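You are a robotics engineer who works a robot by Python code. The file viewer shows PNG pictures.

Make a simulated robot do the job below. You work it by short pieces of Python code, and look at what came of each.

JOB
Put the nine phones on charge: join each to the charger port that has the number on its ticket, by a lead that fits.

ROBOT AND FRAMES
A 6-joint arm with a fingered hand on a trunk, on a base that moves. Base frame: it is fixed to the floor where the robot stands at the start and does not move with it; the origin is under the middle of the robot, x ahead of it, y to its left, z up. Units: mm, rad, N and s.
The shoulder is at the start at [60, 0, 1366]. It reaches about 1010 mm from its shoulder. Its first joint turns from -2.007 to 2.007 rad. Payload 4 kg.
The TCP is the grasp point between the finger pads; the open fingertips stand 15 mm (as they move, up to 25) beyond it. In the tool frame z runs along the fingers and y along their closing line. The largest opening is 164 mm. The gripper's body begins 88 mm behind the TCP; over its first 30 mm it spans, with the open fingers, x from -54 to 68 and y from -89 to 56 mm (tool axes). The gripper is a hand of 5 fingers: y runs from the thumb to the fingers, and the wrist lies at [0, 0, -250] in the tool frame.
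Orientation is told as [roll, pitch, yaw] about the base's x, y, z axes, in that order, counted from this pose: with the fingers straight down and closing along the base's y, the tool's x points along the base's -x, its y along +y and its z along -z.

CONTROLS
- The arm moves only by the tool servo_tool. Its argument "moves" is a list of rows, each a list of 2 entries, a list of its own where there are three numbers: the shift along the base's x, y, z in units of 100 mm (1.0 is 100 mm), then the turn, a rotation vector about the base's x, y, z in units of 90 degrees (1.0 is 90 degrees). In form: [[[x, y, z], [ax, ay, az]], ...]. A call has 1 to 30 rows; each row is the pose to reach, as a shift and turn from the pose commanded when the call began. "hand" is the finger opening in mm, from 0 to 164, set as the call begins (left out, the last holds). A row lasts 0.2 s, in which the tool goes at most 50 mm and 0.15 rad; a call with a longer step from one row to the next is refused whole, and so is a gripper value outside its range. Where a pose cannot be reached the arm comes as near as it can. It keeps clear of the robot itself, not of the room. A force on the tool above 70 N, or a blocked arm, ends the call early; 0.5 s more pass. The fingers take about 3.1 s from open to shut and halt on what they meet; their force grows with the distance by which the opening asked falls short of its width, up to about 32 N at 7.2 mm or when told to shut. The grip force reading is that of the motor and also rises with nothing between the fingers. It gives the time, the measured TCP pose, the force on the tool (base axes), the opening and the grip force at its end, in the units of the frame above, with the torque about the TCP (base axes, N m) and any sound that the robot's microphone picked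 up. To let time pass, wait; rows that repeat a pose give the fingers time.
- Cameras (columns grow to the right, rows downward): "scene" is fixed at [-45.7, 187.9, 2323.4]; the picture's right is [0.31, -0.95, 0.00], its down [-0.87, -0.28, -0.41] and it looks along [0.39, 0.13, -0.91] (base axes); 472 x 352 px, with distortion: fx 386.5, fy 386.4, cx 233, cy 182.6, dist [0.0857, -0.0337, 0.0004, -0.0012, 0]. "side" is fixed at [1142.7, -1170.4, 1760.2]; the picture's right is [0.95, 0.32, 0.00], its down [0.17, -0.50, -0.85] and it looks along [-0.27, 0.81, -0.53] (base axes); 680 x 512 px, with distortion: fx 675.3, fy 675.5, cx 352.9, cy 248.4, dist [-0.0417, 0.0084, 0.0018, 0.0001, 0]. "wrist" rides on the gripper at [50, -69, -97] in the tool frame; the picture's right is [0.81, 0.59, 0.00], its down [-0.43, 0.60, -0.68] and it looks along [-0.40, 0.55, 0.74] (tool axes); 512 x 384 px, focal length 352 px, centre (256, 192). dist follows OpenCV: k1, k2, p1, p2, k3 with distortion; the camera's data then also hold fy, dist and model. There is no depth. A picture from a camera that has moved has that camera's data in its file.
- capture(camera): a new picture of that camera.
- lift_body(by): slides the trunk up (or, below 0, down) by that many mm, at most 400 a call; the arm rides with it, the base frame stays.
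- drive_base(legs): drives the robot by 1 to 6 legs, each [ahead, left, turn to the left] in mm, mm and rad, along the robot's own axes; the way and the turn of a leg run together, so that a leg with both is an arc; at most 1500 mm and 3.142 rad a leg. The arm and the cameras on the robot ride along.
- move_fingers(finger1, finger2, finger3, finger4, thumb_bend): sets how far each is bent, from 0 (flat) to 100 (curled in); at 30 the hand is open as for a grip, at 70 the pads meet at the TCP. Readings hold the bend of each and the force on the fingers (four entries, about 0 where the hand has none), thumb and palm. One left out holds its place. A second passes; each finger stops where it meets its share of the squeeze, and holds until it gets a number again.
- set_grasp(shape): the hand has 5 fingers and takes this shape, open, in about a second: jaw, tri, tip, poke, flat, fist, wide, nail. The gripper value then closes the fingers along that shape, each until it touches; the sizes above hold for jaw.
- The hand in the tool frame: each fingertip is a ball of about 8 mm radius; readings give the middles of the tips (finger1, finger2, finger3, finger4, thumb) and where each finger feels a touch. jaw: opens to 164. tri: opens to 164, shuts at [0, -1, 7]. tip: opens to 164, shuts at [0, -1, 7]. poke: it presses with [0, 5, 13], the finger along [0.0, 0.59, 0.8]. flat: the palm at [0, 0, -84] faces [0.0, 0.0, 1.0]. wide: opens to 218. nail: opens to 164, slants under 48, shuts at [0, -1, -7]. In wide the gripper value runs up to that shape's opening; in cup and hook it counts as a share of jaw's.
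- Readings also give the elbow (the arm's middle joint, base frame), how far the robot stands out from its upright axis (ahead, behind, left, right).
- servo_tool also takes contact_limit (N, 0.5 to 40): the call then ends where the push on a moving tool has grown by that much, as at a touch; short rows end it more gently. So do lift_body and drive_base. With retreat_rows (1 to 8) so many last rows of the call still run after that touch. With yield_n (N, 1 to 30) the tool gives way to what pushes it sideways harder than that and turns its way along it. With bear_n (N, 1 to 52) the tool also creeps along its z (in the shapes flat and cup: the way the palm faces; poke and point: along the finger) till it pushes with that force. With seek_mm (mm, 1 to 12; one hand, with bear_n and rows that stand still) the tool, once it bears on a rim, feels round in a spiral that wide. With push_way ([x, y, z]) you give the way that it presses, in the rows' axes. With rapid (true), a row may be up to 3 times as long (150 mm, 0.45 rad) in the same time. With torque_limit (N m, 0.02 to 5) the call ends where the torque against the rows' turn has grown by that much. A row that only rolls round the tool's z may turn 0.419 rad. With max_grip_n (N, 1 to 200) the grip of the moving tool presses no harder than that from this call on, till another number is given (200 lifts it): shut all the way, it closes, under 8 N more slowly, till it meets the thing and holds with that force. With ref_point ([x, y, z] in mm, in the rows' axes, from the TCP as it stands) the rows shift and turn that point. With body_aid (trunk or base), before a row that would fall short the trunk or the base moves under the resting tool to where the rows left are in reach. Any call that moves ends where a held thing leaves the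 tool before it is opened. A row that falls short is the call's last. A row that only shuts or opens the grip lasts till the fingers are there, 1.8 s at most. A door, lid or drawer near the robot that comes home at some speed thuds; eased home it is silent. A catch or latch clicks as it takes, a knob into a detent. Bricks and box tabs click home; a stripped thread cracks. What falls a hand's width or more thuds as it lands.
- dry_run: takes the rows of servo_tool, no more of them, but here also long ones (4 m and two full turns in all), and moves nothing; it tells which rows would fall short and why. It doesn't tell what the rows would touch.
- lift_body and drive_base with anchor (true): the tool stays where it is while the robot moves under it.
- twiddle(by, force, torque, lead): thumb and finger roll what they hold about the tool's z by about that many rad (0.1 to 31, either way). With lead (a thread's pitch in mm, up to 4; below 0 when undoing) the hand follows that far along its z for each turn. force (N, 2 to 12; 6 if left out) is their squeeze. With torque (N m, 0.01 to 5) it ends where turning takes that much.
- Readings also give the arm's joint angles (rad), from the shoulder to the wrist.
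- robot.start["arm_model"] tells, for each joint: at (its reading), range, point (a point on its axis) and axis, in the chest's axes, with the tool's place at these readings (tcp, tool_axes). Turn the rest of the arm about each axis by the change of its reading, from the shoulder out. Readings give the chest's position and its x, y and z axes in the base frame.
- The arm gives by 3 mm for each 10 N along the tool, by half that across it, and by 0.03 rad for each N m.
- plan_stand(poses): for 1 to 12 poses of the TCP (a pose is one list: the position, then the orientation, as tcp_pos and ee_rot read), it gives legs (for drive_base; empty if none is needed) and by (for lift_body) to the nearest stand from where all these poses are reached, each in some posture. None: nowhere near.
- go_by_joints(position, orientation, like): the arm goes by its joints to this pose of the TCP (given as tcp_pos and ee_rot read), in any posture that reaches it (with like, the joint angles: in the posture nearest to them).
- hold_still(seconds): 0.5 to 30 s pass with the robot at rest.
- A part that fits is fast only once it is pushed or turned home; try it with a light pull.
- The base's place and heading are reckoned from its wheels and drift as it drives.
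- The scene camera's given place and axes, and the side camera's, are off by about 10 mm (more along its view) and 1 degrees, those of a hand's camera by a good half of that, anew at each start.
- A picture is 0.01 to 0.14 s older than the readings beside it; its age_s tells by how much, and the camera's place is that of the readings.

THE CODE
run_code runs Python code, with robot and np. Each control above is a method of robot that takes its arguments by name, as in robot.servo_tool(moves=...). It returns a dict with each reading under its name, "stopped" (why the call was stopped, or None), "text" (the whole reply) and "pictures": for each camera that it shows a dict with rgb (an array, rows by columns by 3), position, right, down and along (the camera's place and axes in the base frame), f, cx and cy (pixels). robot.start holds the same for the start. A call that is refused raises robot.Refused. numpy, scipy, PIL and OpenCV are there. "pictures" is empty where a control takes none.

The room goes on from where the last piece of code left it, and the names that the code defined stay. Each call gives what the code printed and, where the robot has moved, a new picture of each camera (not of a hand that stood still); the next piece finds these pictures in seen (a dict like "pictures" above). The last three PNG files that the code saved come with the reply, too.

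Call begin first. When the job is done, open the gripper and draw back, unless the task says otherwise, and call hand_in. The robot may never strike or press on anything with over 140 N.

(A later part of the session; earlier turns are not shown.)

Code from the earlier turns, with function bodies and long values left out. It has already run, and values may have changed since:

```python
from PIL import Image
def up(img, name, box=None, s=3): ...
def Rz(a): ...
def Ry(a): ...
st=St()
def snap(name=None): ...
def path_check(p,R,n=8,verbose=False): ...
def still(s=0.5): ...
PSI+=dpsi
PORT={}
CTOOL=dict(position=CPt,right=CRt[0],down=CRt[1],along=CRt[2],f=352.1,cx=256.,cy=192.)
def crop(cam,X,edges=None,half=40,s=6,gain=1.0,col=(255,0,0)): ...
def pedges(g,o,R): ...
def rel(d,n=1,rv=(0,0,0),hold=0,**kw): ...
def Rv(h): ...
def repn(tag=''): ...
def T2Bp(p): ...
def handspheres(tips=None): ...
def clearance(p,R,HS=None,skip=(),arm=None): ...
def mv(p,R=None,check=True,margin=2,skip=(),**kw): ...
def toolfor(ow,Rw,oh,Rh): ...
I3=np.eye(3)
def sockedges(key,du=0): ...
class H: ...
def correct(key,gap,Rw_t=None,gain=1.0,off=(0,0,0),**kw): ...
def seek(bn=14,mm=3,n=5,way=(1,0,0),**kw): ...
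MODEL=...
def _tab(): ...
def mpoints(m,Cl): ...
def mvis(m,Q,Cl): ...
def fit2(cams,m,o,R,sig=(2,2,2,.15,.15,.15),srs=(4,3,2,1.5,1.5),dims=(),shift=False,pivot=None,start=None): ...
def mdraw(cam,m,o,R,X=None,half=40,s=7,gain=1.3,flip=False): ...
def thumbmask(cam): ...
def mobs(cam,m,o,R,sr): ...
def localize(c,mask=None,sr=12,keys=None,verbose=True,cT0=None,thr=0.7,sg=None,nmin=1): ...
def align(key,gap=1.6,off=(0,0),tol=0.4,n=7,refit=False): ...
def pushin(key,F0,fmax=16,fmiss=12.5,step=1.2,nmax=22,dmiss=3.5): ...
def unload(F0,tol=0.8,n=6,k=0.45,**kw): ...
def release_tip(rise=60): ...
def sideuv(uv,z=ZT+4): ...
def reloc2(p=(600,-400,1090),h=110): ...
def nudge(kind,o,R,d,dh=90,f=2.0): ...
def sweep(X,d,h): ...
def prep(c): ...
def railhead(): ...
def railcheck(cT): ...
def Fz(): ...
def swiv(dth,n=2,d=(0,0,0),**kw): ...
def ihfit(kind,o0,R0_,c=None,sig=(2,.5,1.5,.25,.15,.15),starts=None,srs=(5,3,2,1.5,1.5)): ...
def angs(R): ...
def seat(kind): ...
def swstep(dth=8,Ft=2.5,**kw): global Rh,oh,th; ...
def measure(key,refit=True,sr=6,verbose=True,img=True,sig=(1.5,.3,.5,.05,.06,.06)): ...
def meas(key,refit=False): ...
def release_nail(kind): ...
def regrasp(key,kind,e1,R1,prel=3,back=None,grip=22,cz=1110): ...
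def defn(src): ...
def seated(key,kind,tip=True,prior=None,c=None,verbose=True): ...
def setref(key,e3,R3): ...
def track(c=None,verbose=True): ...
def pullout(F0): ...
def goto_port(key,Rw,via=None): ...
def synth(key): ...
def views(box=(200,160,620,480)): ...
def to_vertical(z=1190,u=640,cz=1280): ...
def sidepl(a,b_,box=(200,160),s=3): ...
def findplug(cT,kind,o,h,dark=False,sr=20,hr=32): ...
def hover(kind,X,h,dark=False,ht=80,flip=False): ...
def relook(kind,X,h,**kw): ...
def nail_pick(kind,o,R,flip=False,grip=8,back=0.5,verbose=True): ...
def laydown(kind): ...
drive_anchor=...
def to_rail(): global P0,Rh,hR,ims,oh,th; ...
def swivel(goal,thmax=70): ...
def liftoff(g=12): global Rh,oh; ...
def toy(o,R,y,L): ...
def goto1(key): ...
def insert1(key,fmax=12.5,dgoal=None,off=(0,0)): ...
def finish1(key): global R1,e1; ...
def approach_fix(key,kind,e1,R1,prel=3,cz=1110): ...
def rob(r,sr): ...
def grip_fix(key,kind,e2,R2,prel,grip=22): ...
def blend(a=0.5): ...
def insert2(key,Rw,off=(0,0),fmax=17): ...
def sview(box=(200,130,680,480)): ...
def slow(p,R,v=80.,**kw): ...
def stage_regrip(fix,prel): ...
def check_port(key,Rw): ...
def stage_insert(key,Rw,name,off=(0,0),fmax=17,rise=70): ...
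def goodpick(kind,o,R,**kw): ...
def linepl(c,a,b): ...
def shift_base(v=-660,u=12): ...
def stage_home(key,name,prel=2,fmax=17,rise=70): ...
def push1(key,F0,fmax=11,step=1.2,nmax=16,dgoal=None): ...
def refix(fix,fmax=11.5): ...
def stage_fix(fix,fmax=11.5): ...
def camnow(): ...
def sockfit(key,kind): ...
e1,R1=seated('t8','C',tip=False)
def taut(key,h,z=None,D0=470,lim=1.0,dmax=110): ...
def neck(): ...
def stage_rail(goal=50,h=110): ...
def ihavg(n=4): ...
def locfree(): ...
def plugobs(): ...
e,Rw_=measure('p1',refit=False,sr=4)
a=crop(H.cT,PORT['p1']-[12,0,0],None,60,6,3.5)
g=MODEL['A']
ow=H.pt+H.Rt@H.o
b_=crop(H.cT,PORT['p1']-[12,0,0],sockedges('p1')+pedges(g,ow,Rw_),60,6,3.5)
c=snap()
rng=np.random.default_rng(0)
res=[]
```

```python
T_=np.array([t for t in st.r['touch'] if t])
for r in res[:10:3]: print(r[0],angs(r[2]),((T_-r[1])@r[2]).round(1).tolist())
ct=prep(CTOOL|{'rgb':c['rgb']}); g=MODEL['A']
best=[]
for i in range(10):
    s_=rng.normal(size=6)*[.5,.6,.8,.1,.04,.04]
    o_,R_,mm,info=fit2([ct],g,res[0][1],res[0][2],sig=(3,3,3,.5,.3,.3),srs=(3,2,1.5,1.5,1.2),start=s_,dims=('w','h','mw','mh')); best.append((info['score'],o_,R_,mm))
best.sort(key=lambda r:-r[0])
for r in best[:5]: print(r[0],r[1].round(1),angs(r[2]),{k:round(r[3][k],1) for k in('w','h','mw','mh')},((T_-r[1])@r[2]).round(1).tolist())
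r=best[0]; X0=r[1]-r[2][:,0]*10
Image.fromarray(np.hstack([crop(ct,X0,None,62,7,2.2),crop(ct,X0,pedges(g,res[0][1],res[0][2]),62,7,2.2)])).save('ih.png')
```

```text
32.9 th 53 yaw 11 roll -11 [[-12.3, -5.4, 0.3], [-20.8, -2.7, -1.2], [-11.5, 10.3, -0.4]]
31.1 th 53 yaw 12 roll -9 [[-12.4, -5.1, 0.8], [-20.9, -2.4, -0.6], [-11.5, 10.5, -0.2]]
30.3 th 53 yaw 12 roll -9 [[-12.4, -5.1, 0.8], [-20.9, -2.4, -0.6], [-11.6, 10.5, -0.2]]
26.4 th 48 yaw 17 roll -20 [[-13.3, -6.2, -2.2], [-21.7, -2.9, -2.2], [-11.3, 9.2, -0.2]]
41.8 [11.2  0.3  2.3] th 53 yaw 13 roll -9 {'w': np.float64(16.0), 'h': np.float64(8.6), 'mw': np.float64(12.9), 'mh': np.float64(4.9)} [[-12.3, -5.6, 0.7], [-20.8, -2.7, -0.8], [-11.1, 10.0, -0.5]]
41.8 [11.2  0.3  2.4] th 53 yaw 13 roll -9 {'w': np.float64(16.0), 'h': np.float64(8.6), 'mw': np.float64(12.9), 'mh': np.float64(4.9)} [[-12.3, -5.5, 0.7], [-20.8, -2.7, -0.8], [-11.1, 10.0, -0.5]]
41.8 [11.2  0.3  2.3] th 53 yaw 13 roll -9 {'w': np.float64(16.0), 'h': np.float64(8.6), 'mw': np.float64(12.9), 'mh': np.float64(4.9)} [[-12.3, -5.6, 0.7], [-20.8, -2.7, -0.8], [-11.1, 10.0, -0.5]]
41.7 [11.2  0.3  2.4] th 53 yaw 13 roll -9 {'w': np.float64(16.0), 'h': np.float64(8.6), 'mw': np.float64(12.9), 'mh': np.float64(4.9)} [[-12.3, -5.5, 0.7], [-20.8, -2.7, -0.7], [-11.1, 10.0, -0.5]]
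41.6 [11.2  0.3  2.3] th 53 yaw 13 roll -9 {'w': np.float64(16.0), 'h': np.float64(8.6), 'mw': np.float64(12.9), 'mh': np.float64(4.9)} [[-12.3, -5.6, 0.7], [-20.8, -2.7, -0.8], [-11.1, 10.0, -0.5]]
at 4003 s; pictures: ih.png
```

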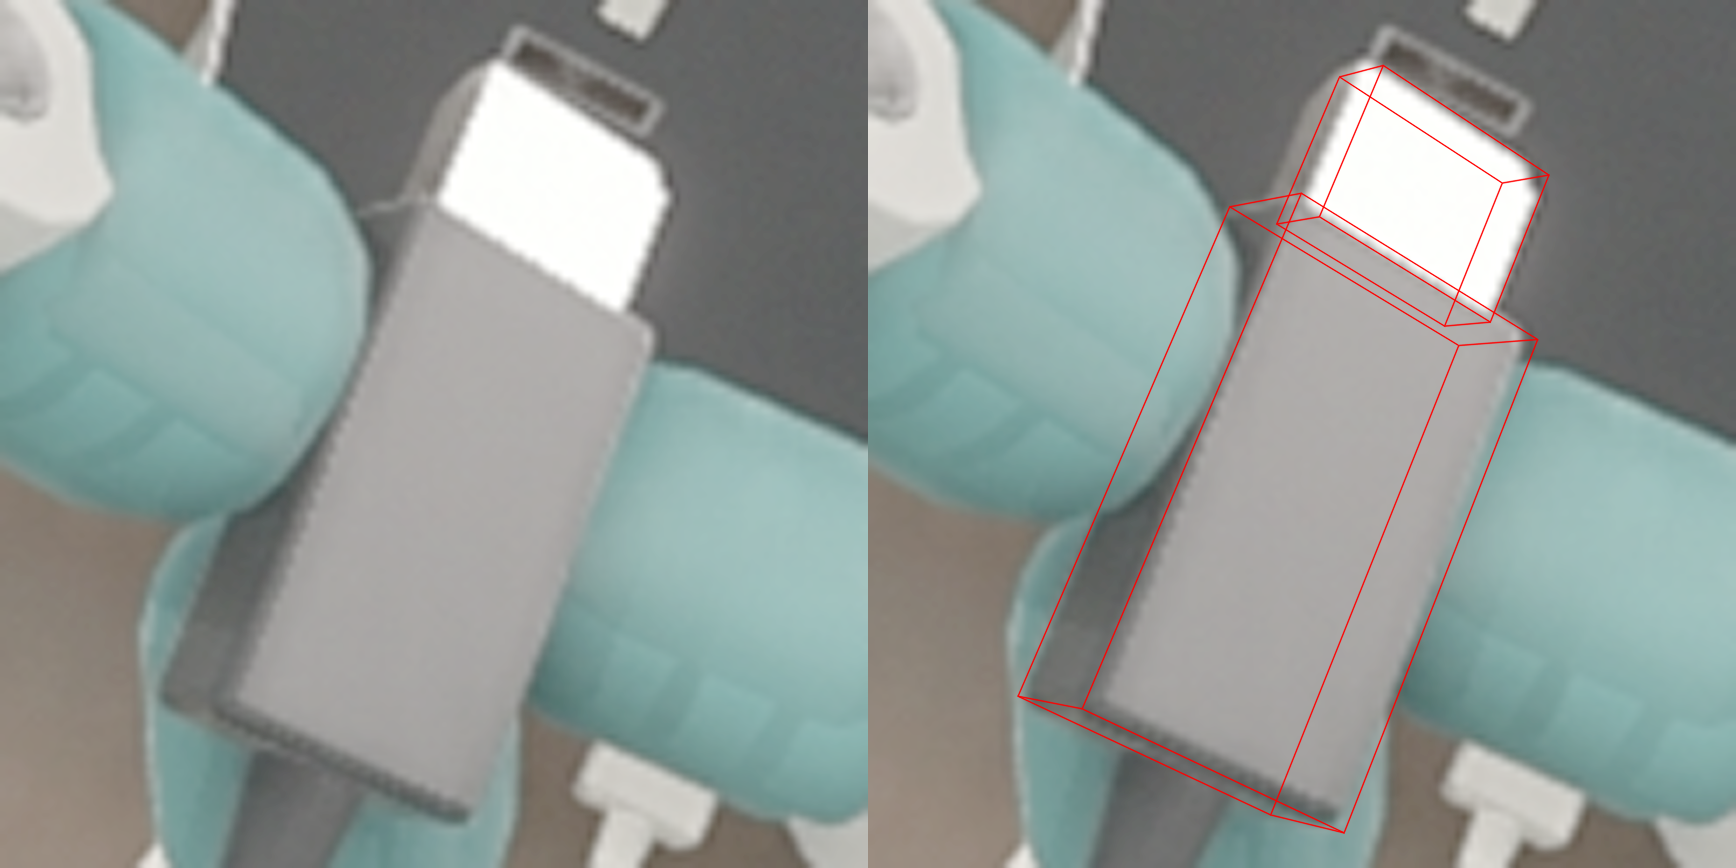

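```python
Ts=[]
for i in range(5): still(0.5); Ts.append([st.r['touch'][k] for k in (1,4)])
T2=np.mean(Ts,0); print(T2.round(1), np.std(Ts,0).round(1))
o0,R0_=res[0][1],res[0][2]; cen=o0-R0_[:,0]*12; ray=cen-CTOOL['position']; ray/=np.linalg.norm(ray); out=[]
for d in (-7,-5,-3,-1,1,3):
    bb=[]
    for i in range(10):
        s_=rng.normal(size=6)*[.4,.3,.3,.12,.08,.08]
        o_,R_,mm,info=fit2([ct],g,o0+ray*d,R0_,sig=(.7,.7,.7,.5,.3,.3),srs=(3,2,1.5,1.5,1.2),start=s_); bb.append((info['score'],o_,R_))
    r=max(bb,key=lambda r:r[0]); out.append(r); print(d,r[0],r[1].round(1),angs(r[2]),((T2-r[1])@r[2]).round(1).tolist())
Image.fromarray(np.hstack([mdraw(ct,g,r[1],r[2],half=60,s=4,gain=2) for r in out[:4]])).save('ih.png')
```

```text
[[ 5.7  8.1 -6.9]
 [ 2.4 -7.2 -7. ]] [[0.2 0.2 0.5]
 [0.4 0.3 0.3]]
-7 29.6 [13.9 -3.9 -3.3] th 52 yaw 15 roll -4 [[-10.7, -9.2, -4.8], [-8.8, 6.3, -6.4]]
-5 30.6 [13.4 -3.1 -2.1] th 51 yaw 16 roll -4 [[-11.3, -8.2, -3.5], [-9.3, 7.2, -5.0]]
-3 31.2 [11.9 -0.9  0.9] th 55 yaw 12 roll -10 [[-11.6, -6.5, -1.7], [-10.3, 9.1, -1.8]]
-1 35.2 [11.7  0.2  1.7] th 53 yaw 12 roll -10 [[-11.8, -5.6, -0.6], [-10.8, 10.0, -0.6]]
1 32.2 [11.2  1.2  3. ] th 53 yaw 12 roll -10 [[-12.4, -4.7, 0.8], [-11.3, 10.9, 0.9]]
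3 31.6 [10.8  1.9  4. ] th 53 yaw 11 roll -11 [[-12.7, -4.1, 1.7], [-11.7, 11.5, 2.2]]
at 4006 s; pictures: scene, wrist, side, ih.png
```

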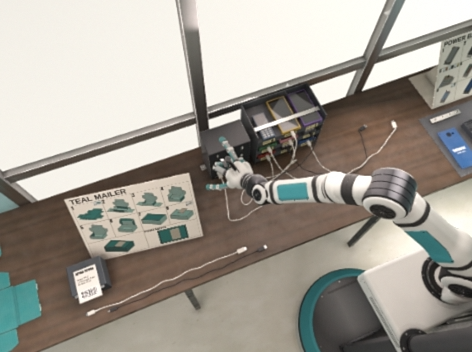

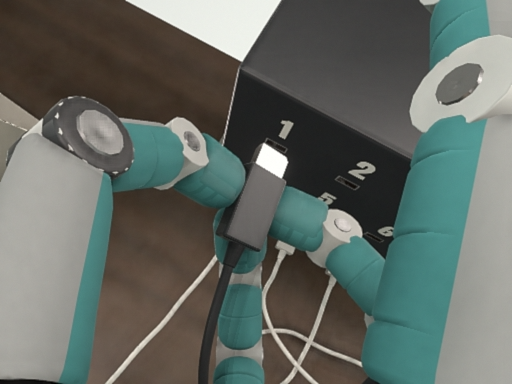

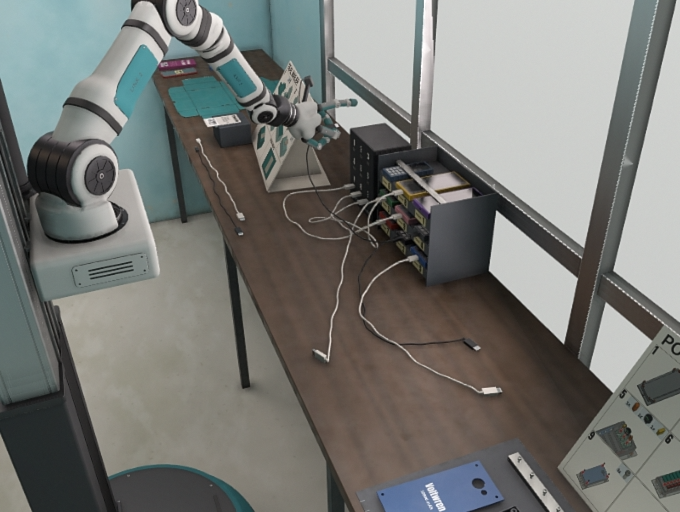

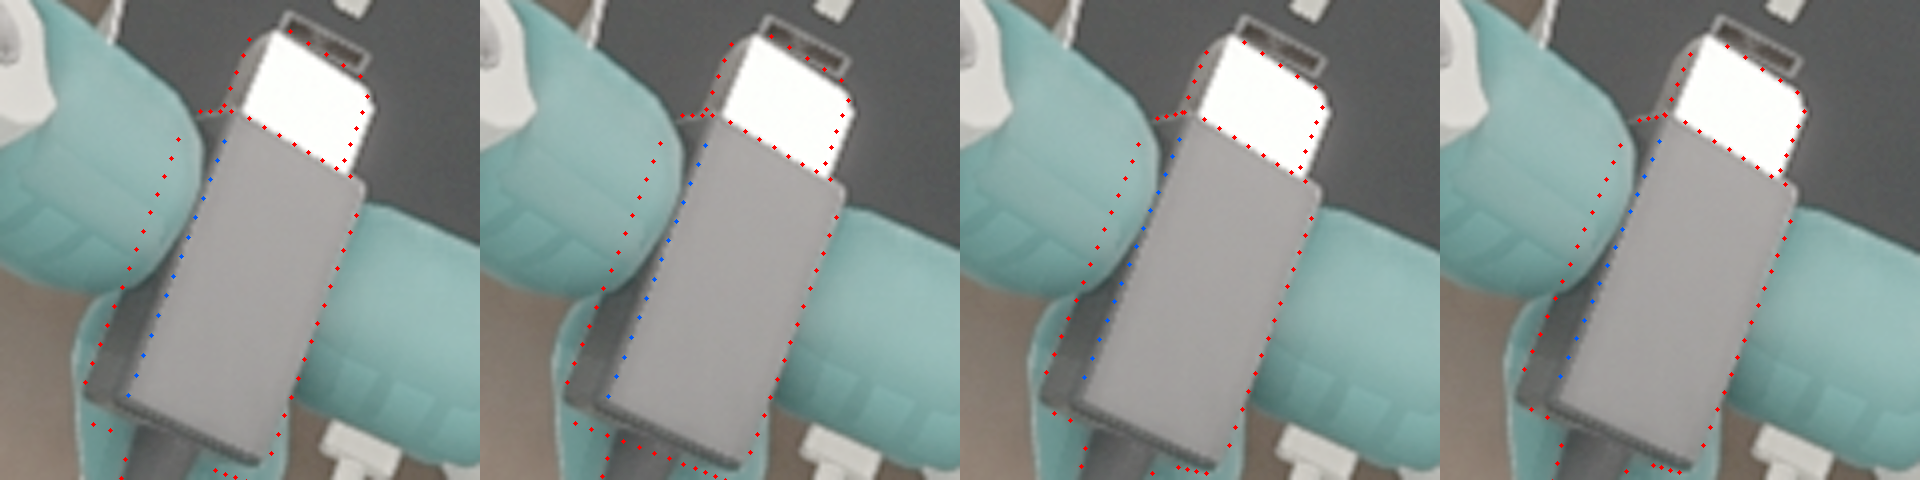

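```python
out=[]
for d in (-4,-2.5,-1):
    bb=[]
    for i in range(10):
        s_=rng.normal(size=6)*[.4,.3,.3,.12,.08,.08]
        o_,R_,mm,info=fit2([ct],g,o0+ray*d,R0_,sig=(.4,.4,.4,.5,.3,.3),srs=(3,2,1.5,1.5,1.2),start=s_,dims=('L','w','h','l','mw','mh')); bb.append((info['score'],o_,R_,mm))
    r=max(bb,key=lambda r:r[0]); out.append(r); print(d,r[0],r[1].round(1),angs(r[2]),{k:round(float(r[3][k]),1) for k in('L','w','h','l','mw','mh')},((T2-r[1])@r[2]).round(1).tolist())
Image.fromarray(np.hstack([mdraw(ct,r[3],r[1],r[2],half=60,s=5,gain=2) for r in out])).save('ih.png')
```

```text
-4 42.2 [13.2 -2.4 -1.3] th 50 yaw 15 roll -4 {'L': 26.2, 'w': 16.3, 'h': 7.5, 'l': 8.2, 'mw': 12.7, 'mh': 4.8} [[-11.6, -7.5, -2.6], [-9.7, 7.9, -4.1]]
-2.5 42.8 [12.6 -1.5 -0.1] th 50 yaw 15 roll -4 {'L': 27.7, 'w': 16.4, 'h': 7.6, 'l': 8.4, 'mw': 12.8, 'mh': 4.9} [[-11.8, -6.7, -1.5], [-10.0, 8.8, -2.8]]
-1 42.4 [12.1 -0.8  1.1] th 50 yaw 15 roll -4 {'L': 28.0, 'w': 16.6, 'h': 7.7, 'l': 8.5, 'mw': 12.9, 'mh': 5.0} [[-12.1, -5.9, -0.3], [-10.3, 9.6, -1.6]]
at 4006 s; pictures: ih.png
```

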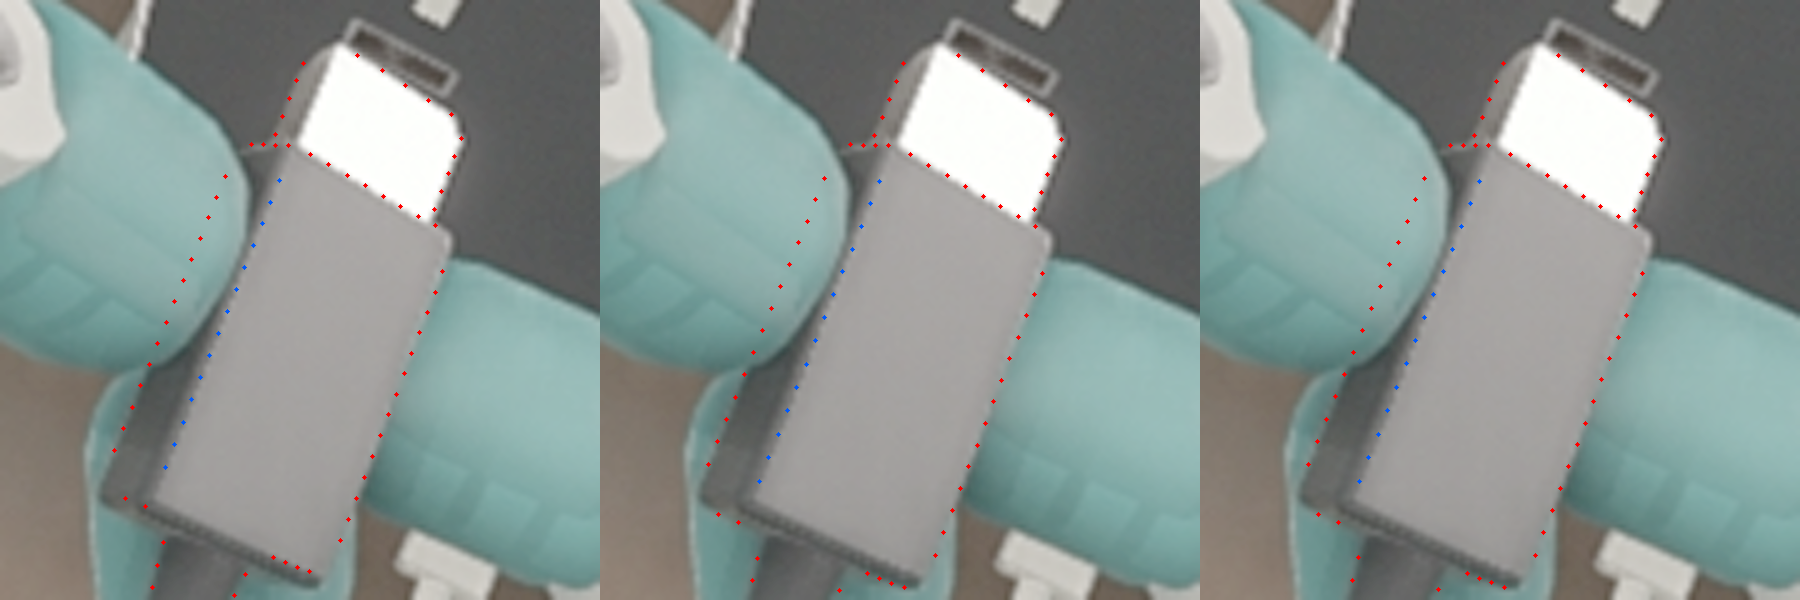

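```python
H.o,H.R=out[1][1],out[1][2]; MODEL['A']['mw']=12.5; MODEL['A']['mh']=4.75
key='p1'; p,R=toolfor(PORT[key]-[2.5,0,0],I3,H.o,H.R); print(clearance(p,R), path_check(T2Bp(p),Rz(PSI)@R))
p,R=toolfor(PORT[key]-[29,0,0],I3,H.o,H.R); slow(p+[-15,0,25],R,80); slow(p+[0,0,2],R,60); still(0.7); H.d=None; measure(key,refit=False,sr=8)
def view2(key,gain=3.5,half=60):
    g=MODEL[H.kind]; ow=H.pt+H.Rt@H.o; X=PORT[key]-[12,0,0]
    Image.fromarray(np.hstack([crop(H.cT,X,None,half,6,gain),crop(H.cT,X,sockedges(key)+pedges(g,ow,H.Rw),half,6,gain)])).save('ih.png')
view2(key)
```

```text
(-2.8, 'charger', 'finger1.2') (np.float64(2.0307117063644865e-12), np.float64(0.2206639485613031), array([-0.77,  1.21,  0.  ,  0.97,  2.01, -0.76,  0.28]))
  loc ['p1', 'pd1', 'p2', 'p4', 'pd4', 'pd5', 'pd6'] rms 0.44 d [-1.57  1.73 -0.77] [-0.04 -0.01  0.35]
  tip-socket [-21.68   0.05   1.75] eul [-0.35 -0.28  0.24]
at 4009 s; pictures: scene, wrist, side, ih.png
```

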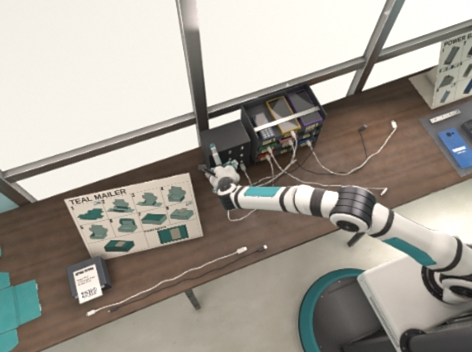

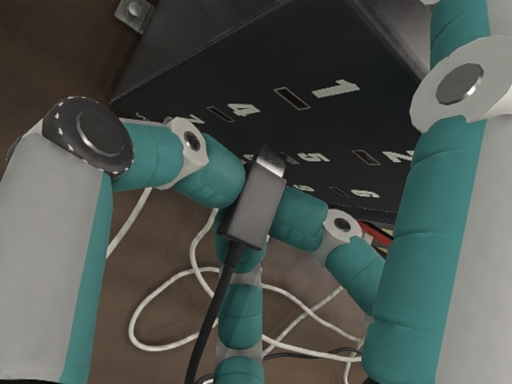

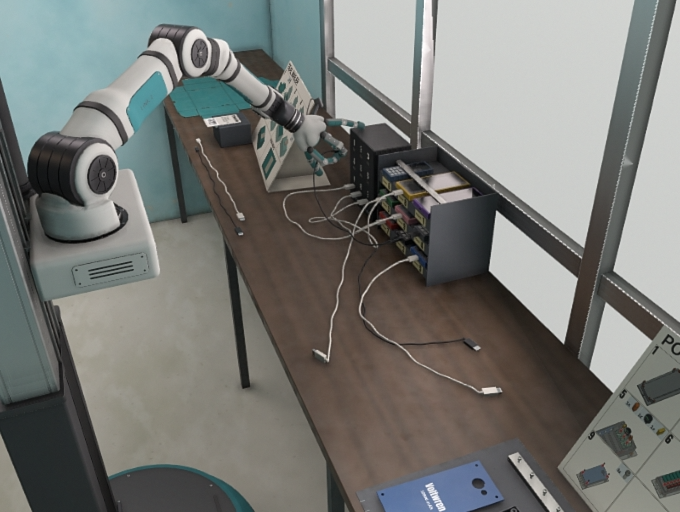

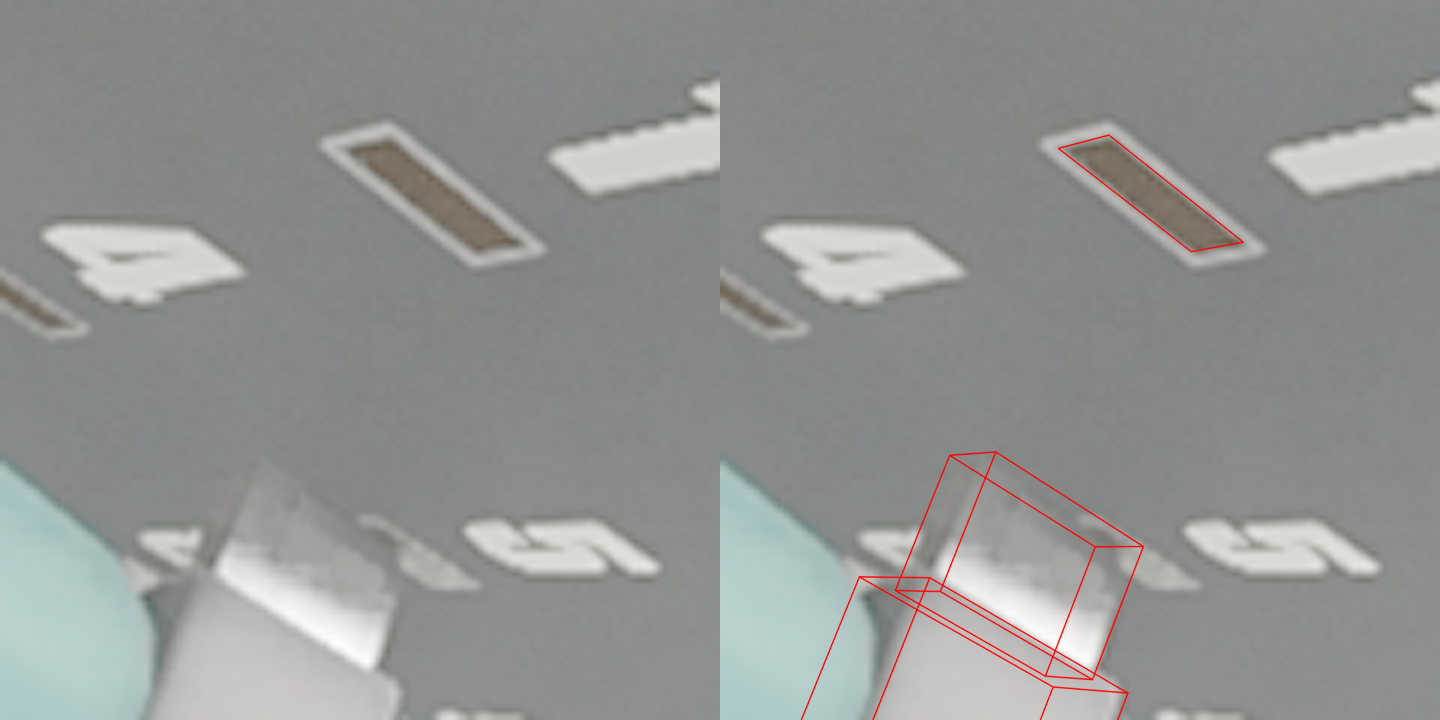

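```python
for pit in (0,-2,-3,-4):
    for dep in (5,4):
        p,R=toolfor(PORT[key]-[9-dep,0,0],Ry(np.radians(pit)),H.o,H.R); print(pit,dep,clearance(p,R))
S_,nm=handspheres(); P_=p+S_[:,:3]@R.T; print([(a,b.round(0)) for a,b in zip(nm,P_) if a.startswith('finger1.2')])
```

```text
0 5 (-2.8, 'charger', 'finger1.2')
0 4 (-2.8, 'charger', 'finger1.2')
-2 5 (-0.8, 'charger', 'finger1.2')
-2 4 (-0.8, 'charger', 'finger1.2')
-3 5 (0.1, 'charger', 'finger1.2')
-3 4 (0.1, 'charger', 'finger1.2')
-4 5 (1.1, 'charger', 'finger1.2')
-4 4 (1.1, 'charger', 'finger1.2')
[('finger1.2', array([ 801.,  -25., 1081.])), ('finger1.2', array([ 807.,  -26., 1079.])), ('finger1.2', array([ 813.,  -27., 1077.])), ('finger1.2', array([ 818.,  -27., 1075.]))]
at 4009 s; pictures: none, as the robot has not moved
```

```python
Rt_=Ry(np.radians(-3.5)); correct(key,12,Rw_t=Rt_,off=(0,0,1.5),contact_limit=3); still(0.5); measure(key,refit=False,sr=6,img=False); correct(key,5,Rw_t=Rt_,gain=0.8,contact_limit=3); still(0.5); measure(key,refit=False,sr=4,img=False); e=align(key,gap=2.0,refit=False,off=H.off); still(0.5); H.F0=Fz(); repn(); view2(key)
```

```text
loc ['p1', 'pd1', 'p2', 'pd4', 'pd5', 'pd6'] rms 0.43 d [-1.08  0.17 -0.43] [-0.03  0.01  0.37]
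  tip-socket [-12.21   0.37   1.64] eul [ 0.12 -3.34  0.25]
  loc ['p1', 'pd1', 'p2'] rms 0.67 d [-0.25  0.43 -0.74] [-0.02 -0.03  0.12]
  tip-socket [-5.3   1.05  1.06] eul [ 0.2  -3.49 -0.07]
   align [[-5.3, 1.0, 1.0], [-1.8, -1.1, 0.5], [-1.8, 0.1, -0.1]]
 p [ 752.04  -35.24 1004.25] w 9.7 gf 8.5 ff [0.0, 7.4, 1.6, 0.1, 8.4, 0.0] F [ 0.11 -0.18  0.07] tips [7.6, 13.3, -6.3] [-6.4, 7.0, -9.6] [0.1, -11.7, -8.3] [[5.8, 7.7, -5.8], [-0.4, 6.1, -13.0], [2.3, -6.6, -6.8]]
at 4015 s; pictures: scene, wrist, side, ih.png
```

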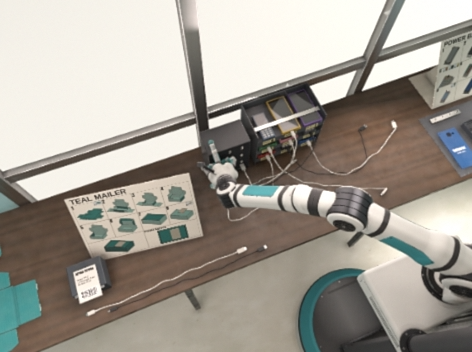

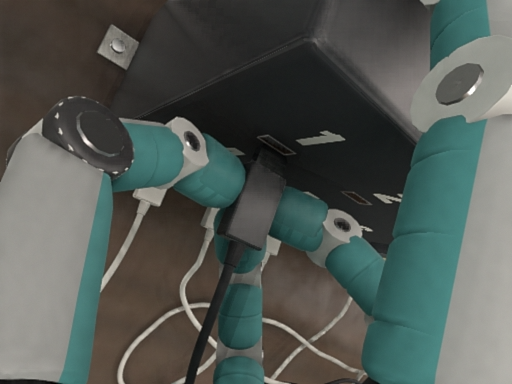

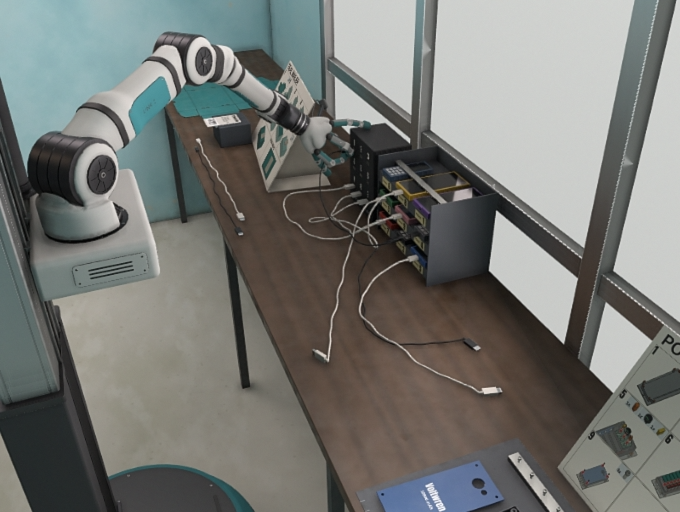

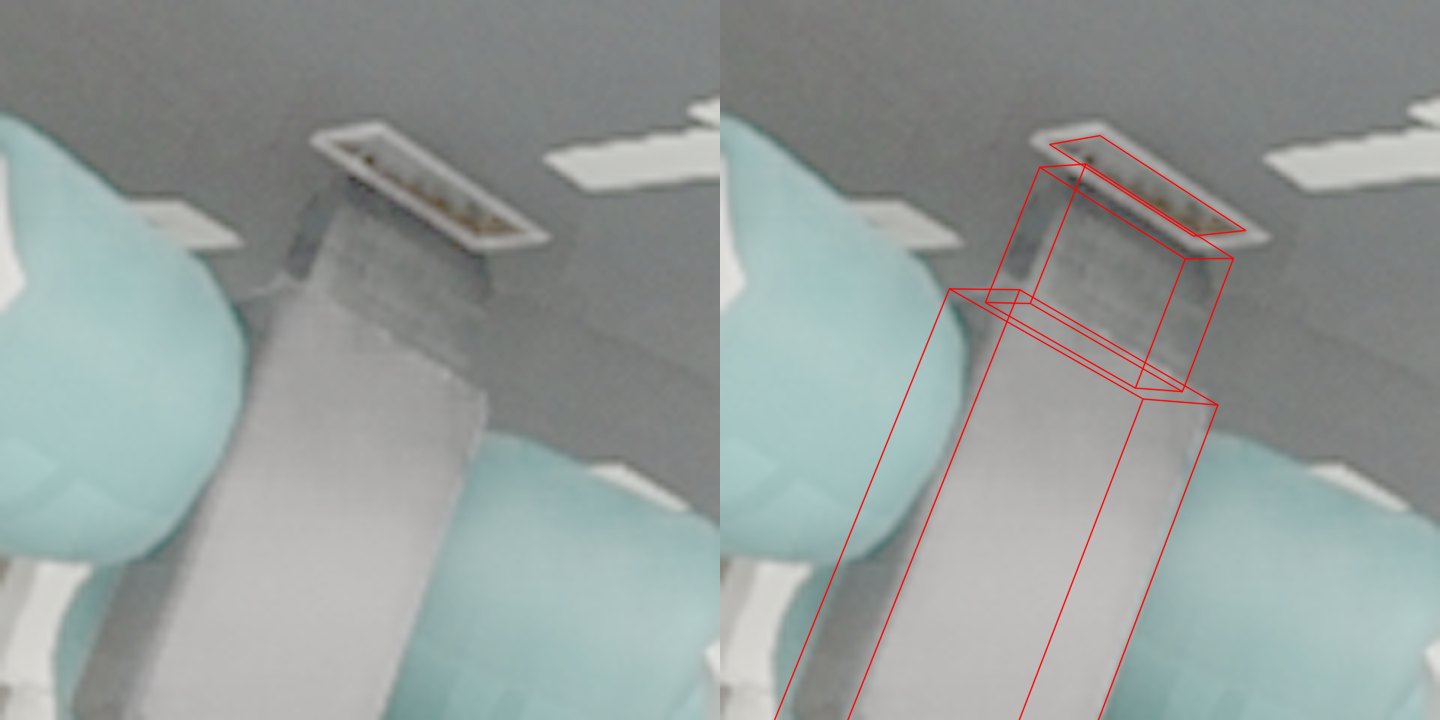

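```python
defn('''
def push2(key,F0,fmax=7.5,step=1.0,nmax=14):
    F=Fz()-F0; log=[]; H.ims=[]
    for i in range(nmax):
        rel([step,np.clip(0.2*F[1],-.5,.5)*(abs(F[1])>.6),np.clip(0.2*F[2],-.6,.6)*(abs(F[2])>.6)],1,hold=3); F=Fz()-F0
        e,Rw_=measure(key,refit=False,sr=4,verbose=False,img=False)
        log.append(f'{e[0]:.1f},{e[1]:.1f},{e[2]:.1f}|{F[0]:.1f},{F[1]:.1f},{F[2]:.1f}'); H.ims.append(crop(H.cT,PORT[key]-[8,0,0],None,48,5,3.0))
        if F[0]<-fmax or e[0]>MODEL[H.kind]['l']-1.5 or (F[0]<-4 and e[0]<1.5): break
    print('   push','  '.join(log)); Image.fromarray(np.hstack(H.ims[:1]+H.ims[-3:])).save('ih.png'); return e,F
''')
e,F=push2(key,H.F0); repn()
```

```text
push -1.1,-0.1,-0.2|-0.2,0.1,0.3  -0.9,-0.2,-0.0|-0.1,-0.0,-0.2  0.0,0.5,-0.3|-0.8,-0.1,0.9  1.6,0.3,0.1|-2.1,0.4,0.4  3.0,-0.4,-0.2|-3.3,0.2,0.0  3.2,-0.8,0.1|-3.5,0.5,-0.2  3.7,-1.0,-0.5|-3.5,0.8,-0.0  4.4,-0.9,-0.5|-6.3,-0.6,0.1  4.4,-0.9,-0.6|-6.6,0.2,0.2  5.0,-0.9,-1.0|-8.7,-0.3,-0.0
 p [ 758.55  -34.92 1004.75] w 10.9 gf 12.5 ff [0.1, 12.5, 3.4, 0.0, 11.7, 0.0] F [-8.55 -0.44  0.02] tips [7.2, 12.9, -6.7] [-6.1, 7.1, -9.6] [1.0, -12.2, -9.4] [[5.6, 9.3, -7.0], [-1.5, 6.5, -12.6], [0.8, -6.5, -8.7]]
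at 4024 s; pictures: scene, wrist, side, ih.png
```

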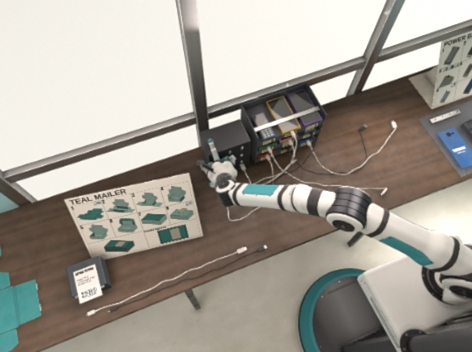

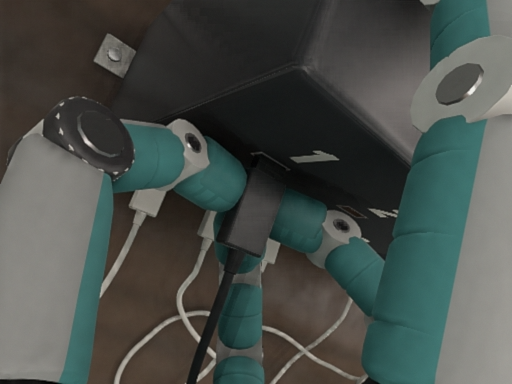

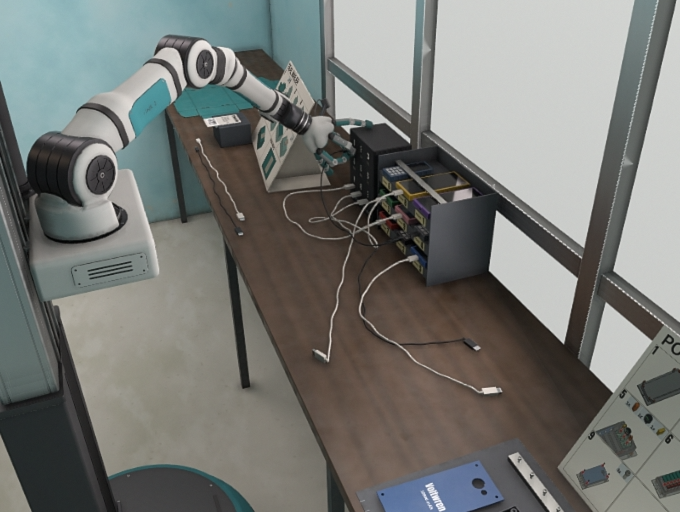

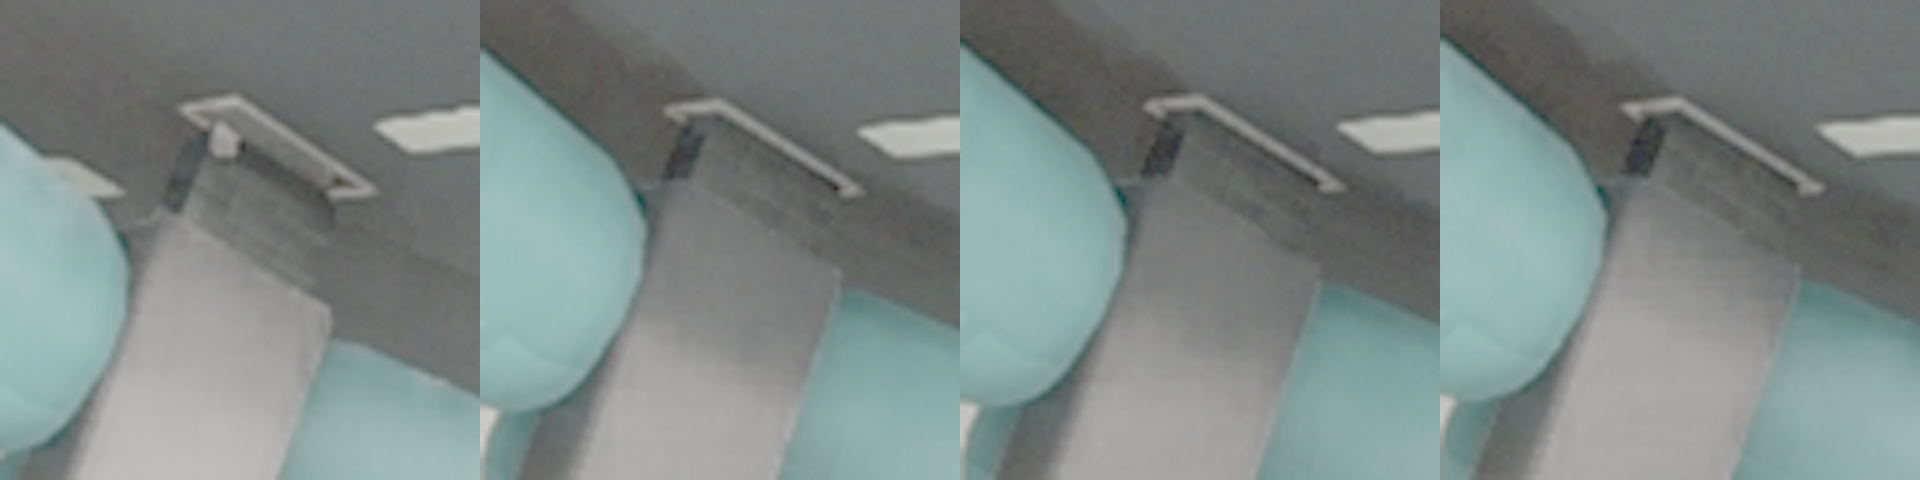

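```python
e,F=push2(key,H.F0,fmax=11,nmax=4); finish1('p1'); im=H.sim; approach_fix('p1','A',e1,R1,3); Image.fromarray(np.hstack([im,H.sim])).save('ih.png'); print(H.score)
```

```text
push 5.2,-0.9,-1.1|-9.3,-0.6,0.2  5.6,0.2,-0.3|-11.2,0.4,-0.7
  pull test 1.7
  seated p1 [-0.19 -0.02  0.04] [ 0.2 -1.9  1.1] 25 0.71 12.5 
  seated p1 [-0.83 -0.08 -0.04] [ 0.4 -1.2  0.1] 21 0.48 13.2 
  q [-0.808, 0.887, 0.0, 1.473, 0.991, -1.051, 2.519]
13.2
at 4058 s; pictures: scene, wrist, side, ih.png
```

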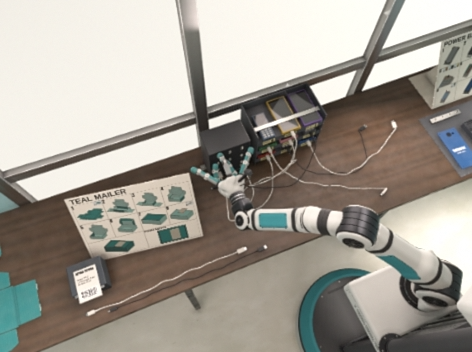

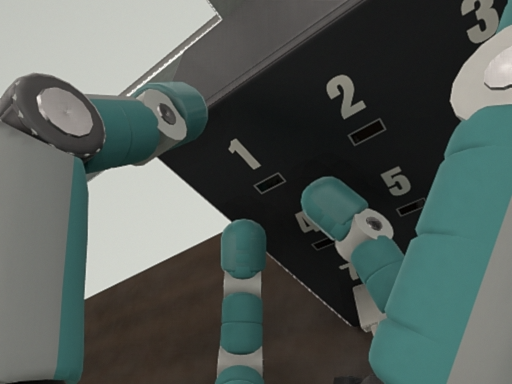

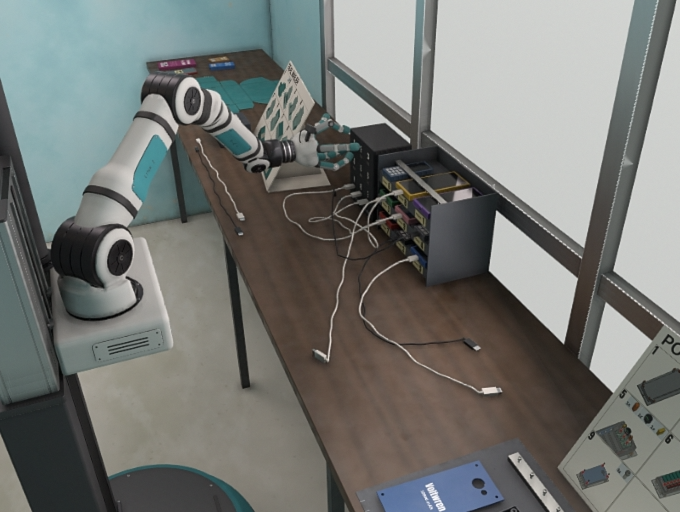

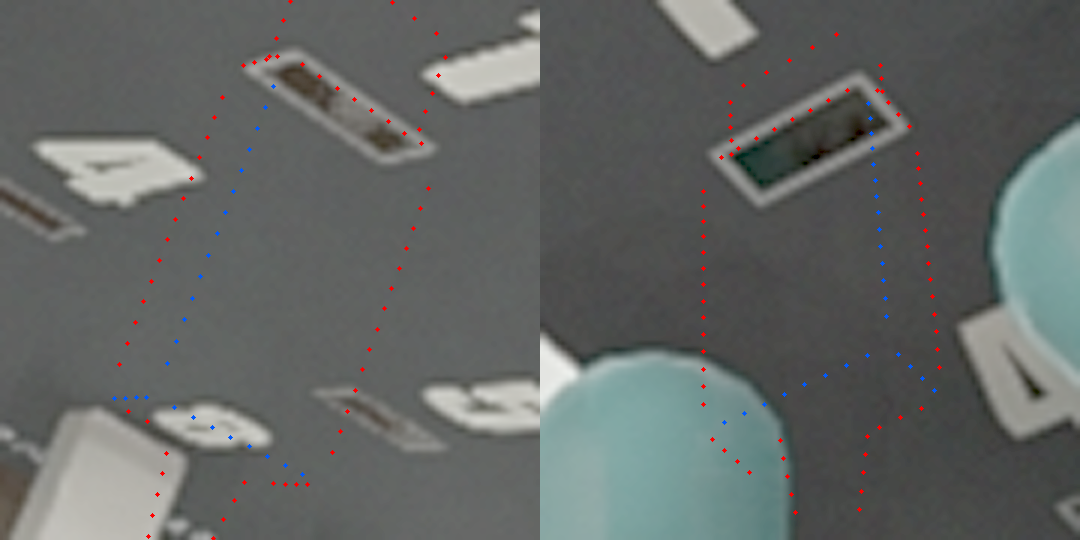

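```python
rel([-10,0,25],2); to_vertical(); mv([620,-250,1130],Rv(40)); still(0.6); sc=sview(); c=snap(); up(c['rgb'],'w.png',s=2)
```

```text
vertical [0.003, 0.473, 0.0, 1.604, -0.005, 1.061, 1.58]
at 4076 s; pictures: scene, wrist, side, side.png, w.png
```

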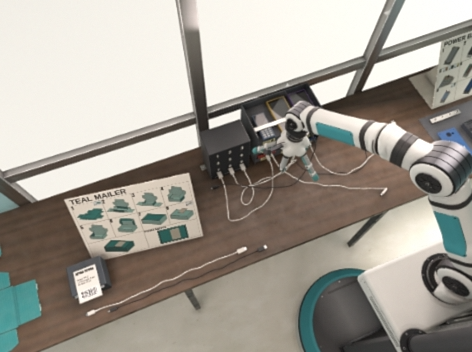

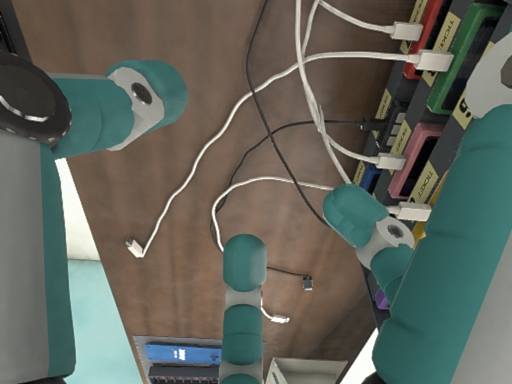

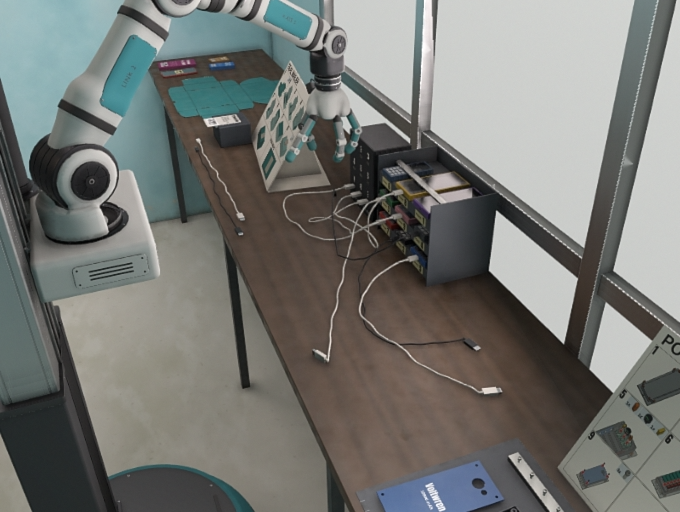

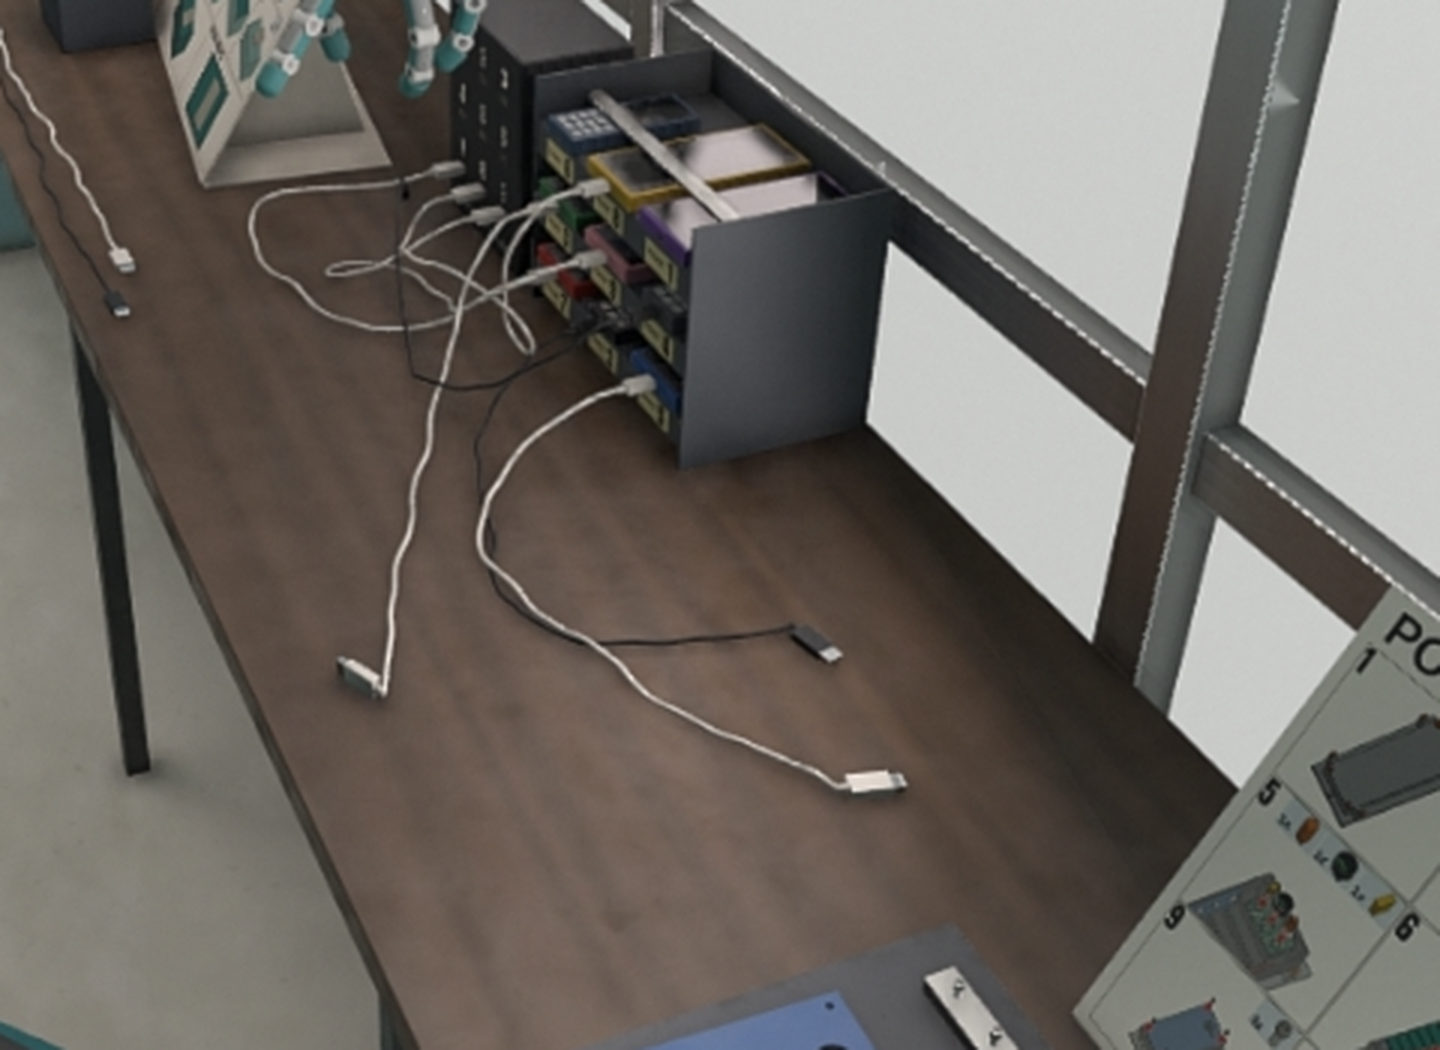

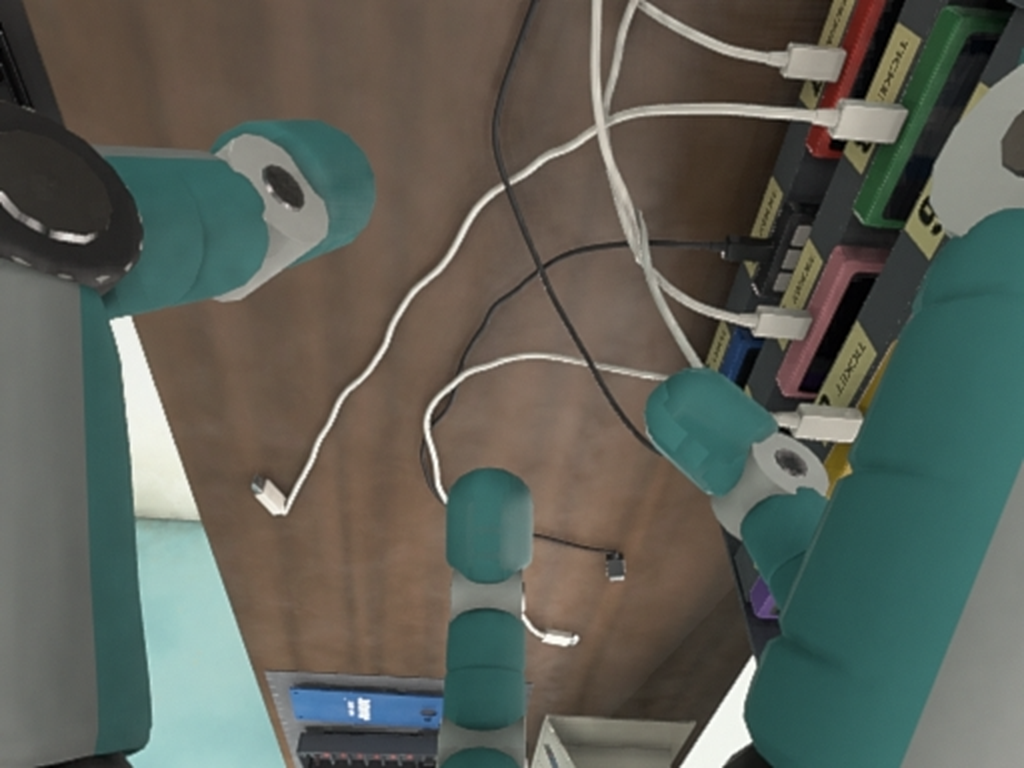

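```python
mv([640,10,1110],Rv(70)); still(0.6); c=snap(); up(c['rgb'],'w.png',s=2); print(st.r['joint angles'])
```

```text
Traceback (most recent call last):
  File "code310", line 1, in <module>
    mv([640,10,1110],Rv(70)); still(0.6); c=snap(); up(c['rgb'],'w.png',s=2); print(st.r['joint angles'])
    ~~^^^^^^^^^^^^^^^^^^^^^^
  File "code80", line 37, in mv
    if w>1.5 or mj>0.8: raise RuntimeError(f'unreachable {w:.1f} {mj:.2f} {q}')
                        ^^^^^^^^^^^^^^^^^^^^^^^^^^^^^^^^^^^^^^^^^^^^^^^^^^^^^^^
RuntimeError: unreachable 5.0 0.20 [-0.71  1.17  0.    0.54  0.    1.41  1.06]
at 4076 s; pictures: none, as the robot has not moved
```

```python
drive_anchor(15,-280); mv([640,10,1110],Rv(70)); still(0.6); c=snap(); up(c['rgb'],'w.png',s=2); print(st.r['joint angles'])
```

```text
base [  14.06 -278.99    0.46] 
Traceback (most recent call last):
  File "code311", line 1, in <module>
    drive_anchor(15,-280); mv([640,10,1110],Rv(70)); still(0.6); c=snap(); up(c['rgb'],'w.png',s=2); print(st.r['joint angles'])
                           ~~^^^^^^^^^^^^^^^^^^^^^^
  File "code80", line 41, in mv
    if cl[0]<min(margin,c0-1.5): raise RuntimeError(f'clearance {cl}')
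                                 ^^^^^^^^^^^^^^^^^^^^^^^^^^^^^^^^^^^^^
RuntimeError: clearance (-4.9, 'signtop', 'finger1.2')
at 4080 s; pictures: scene, wrist, side
```

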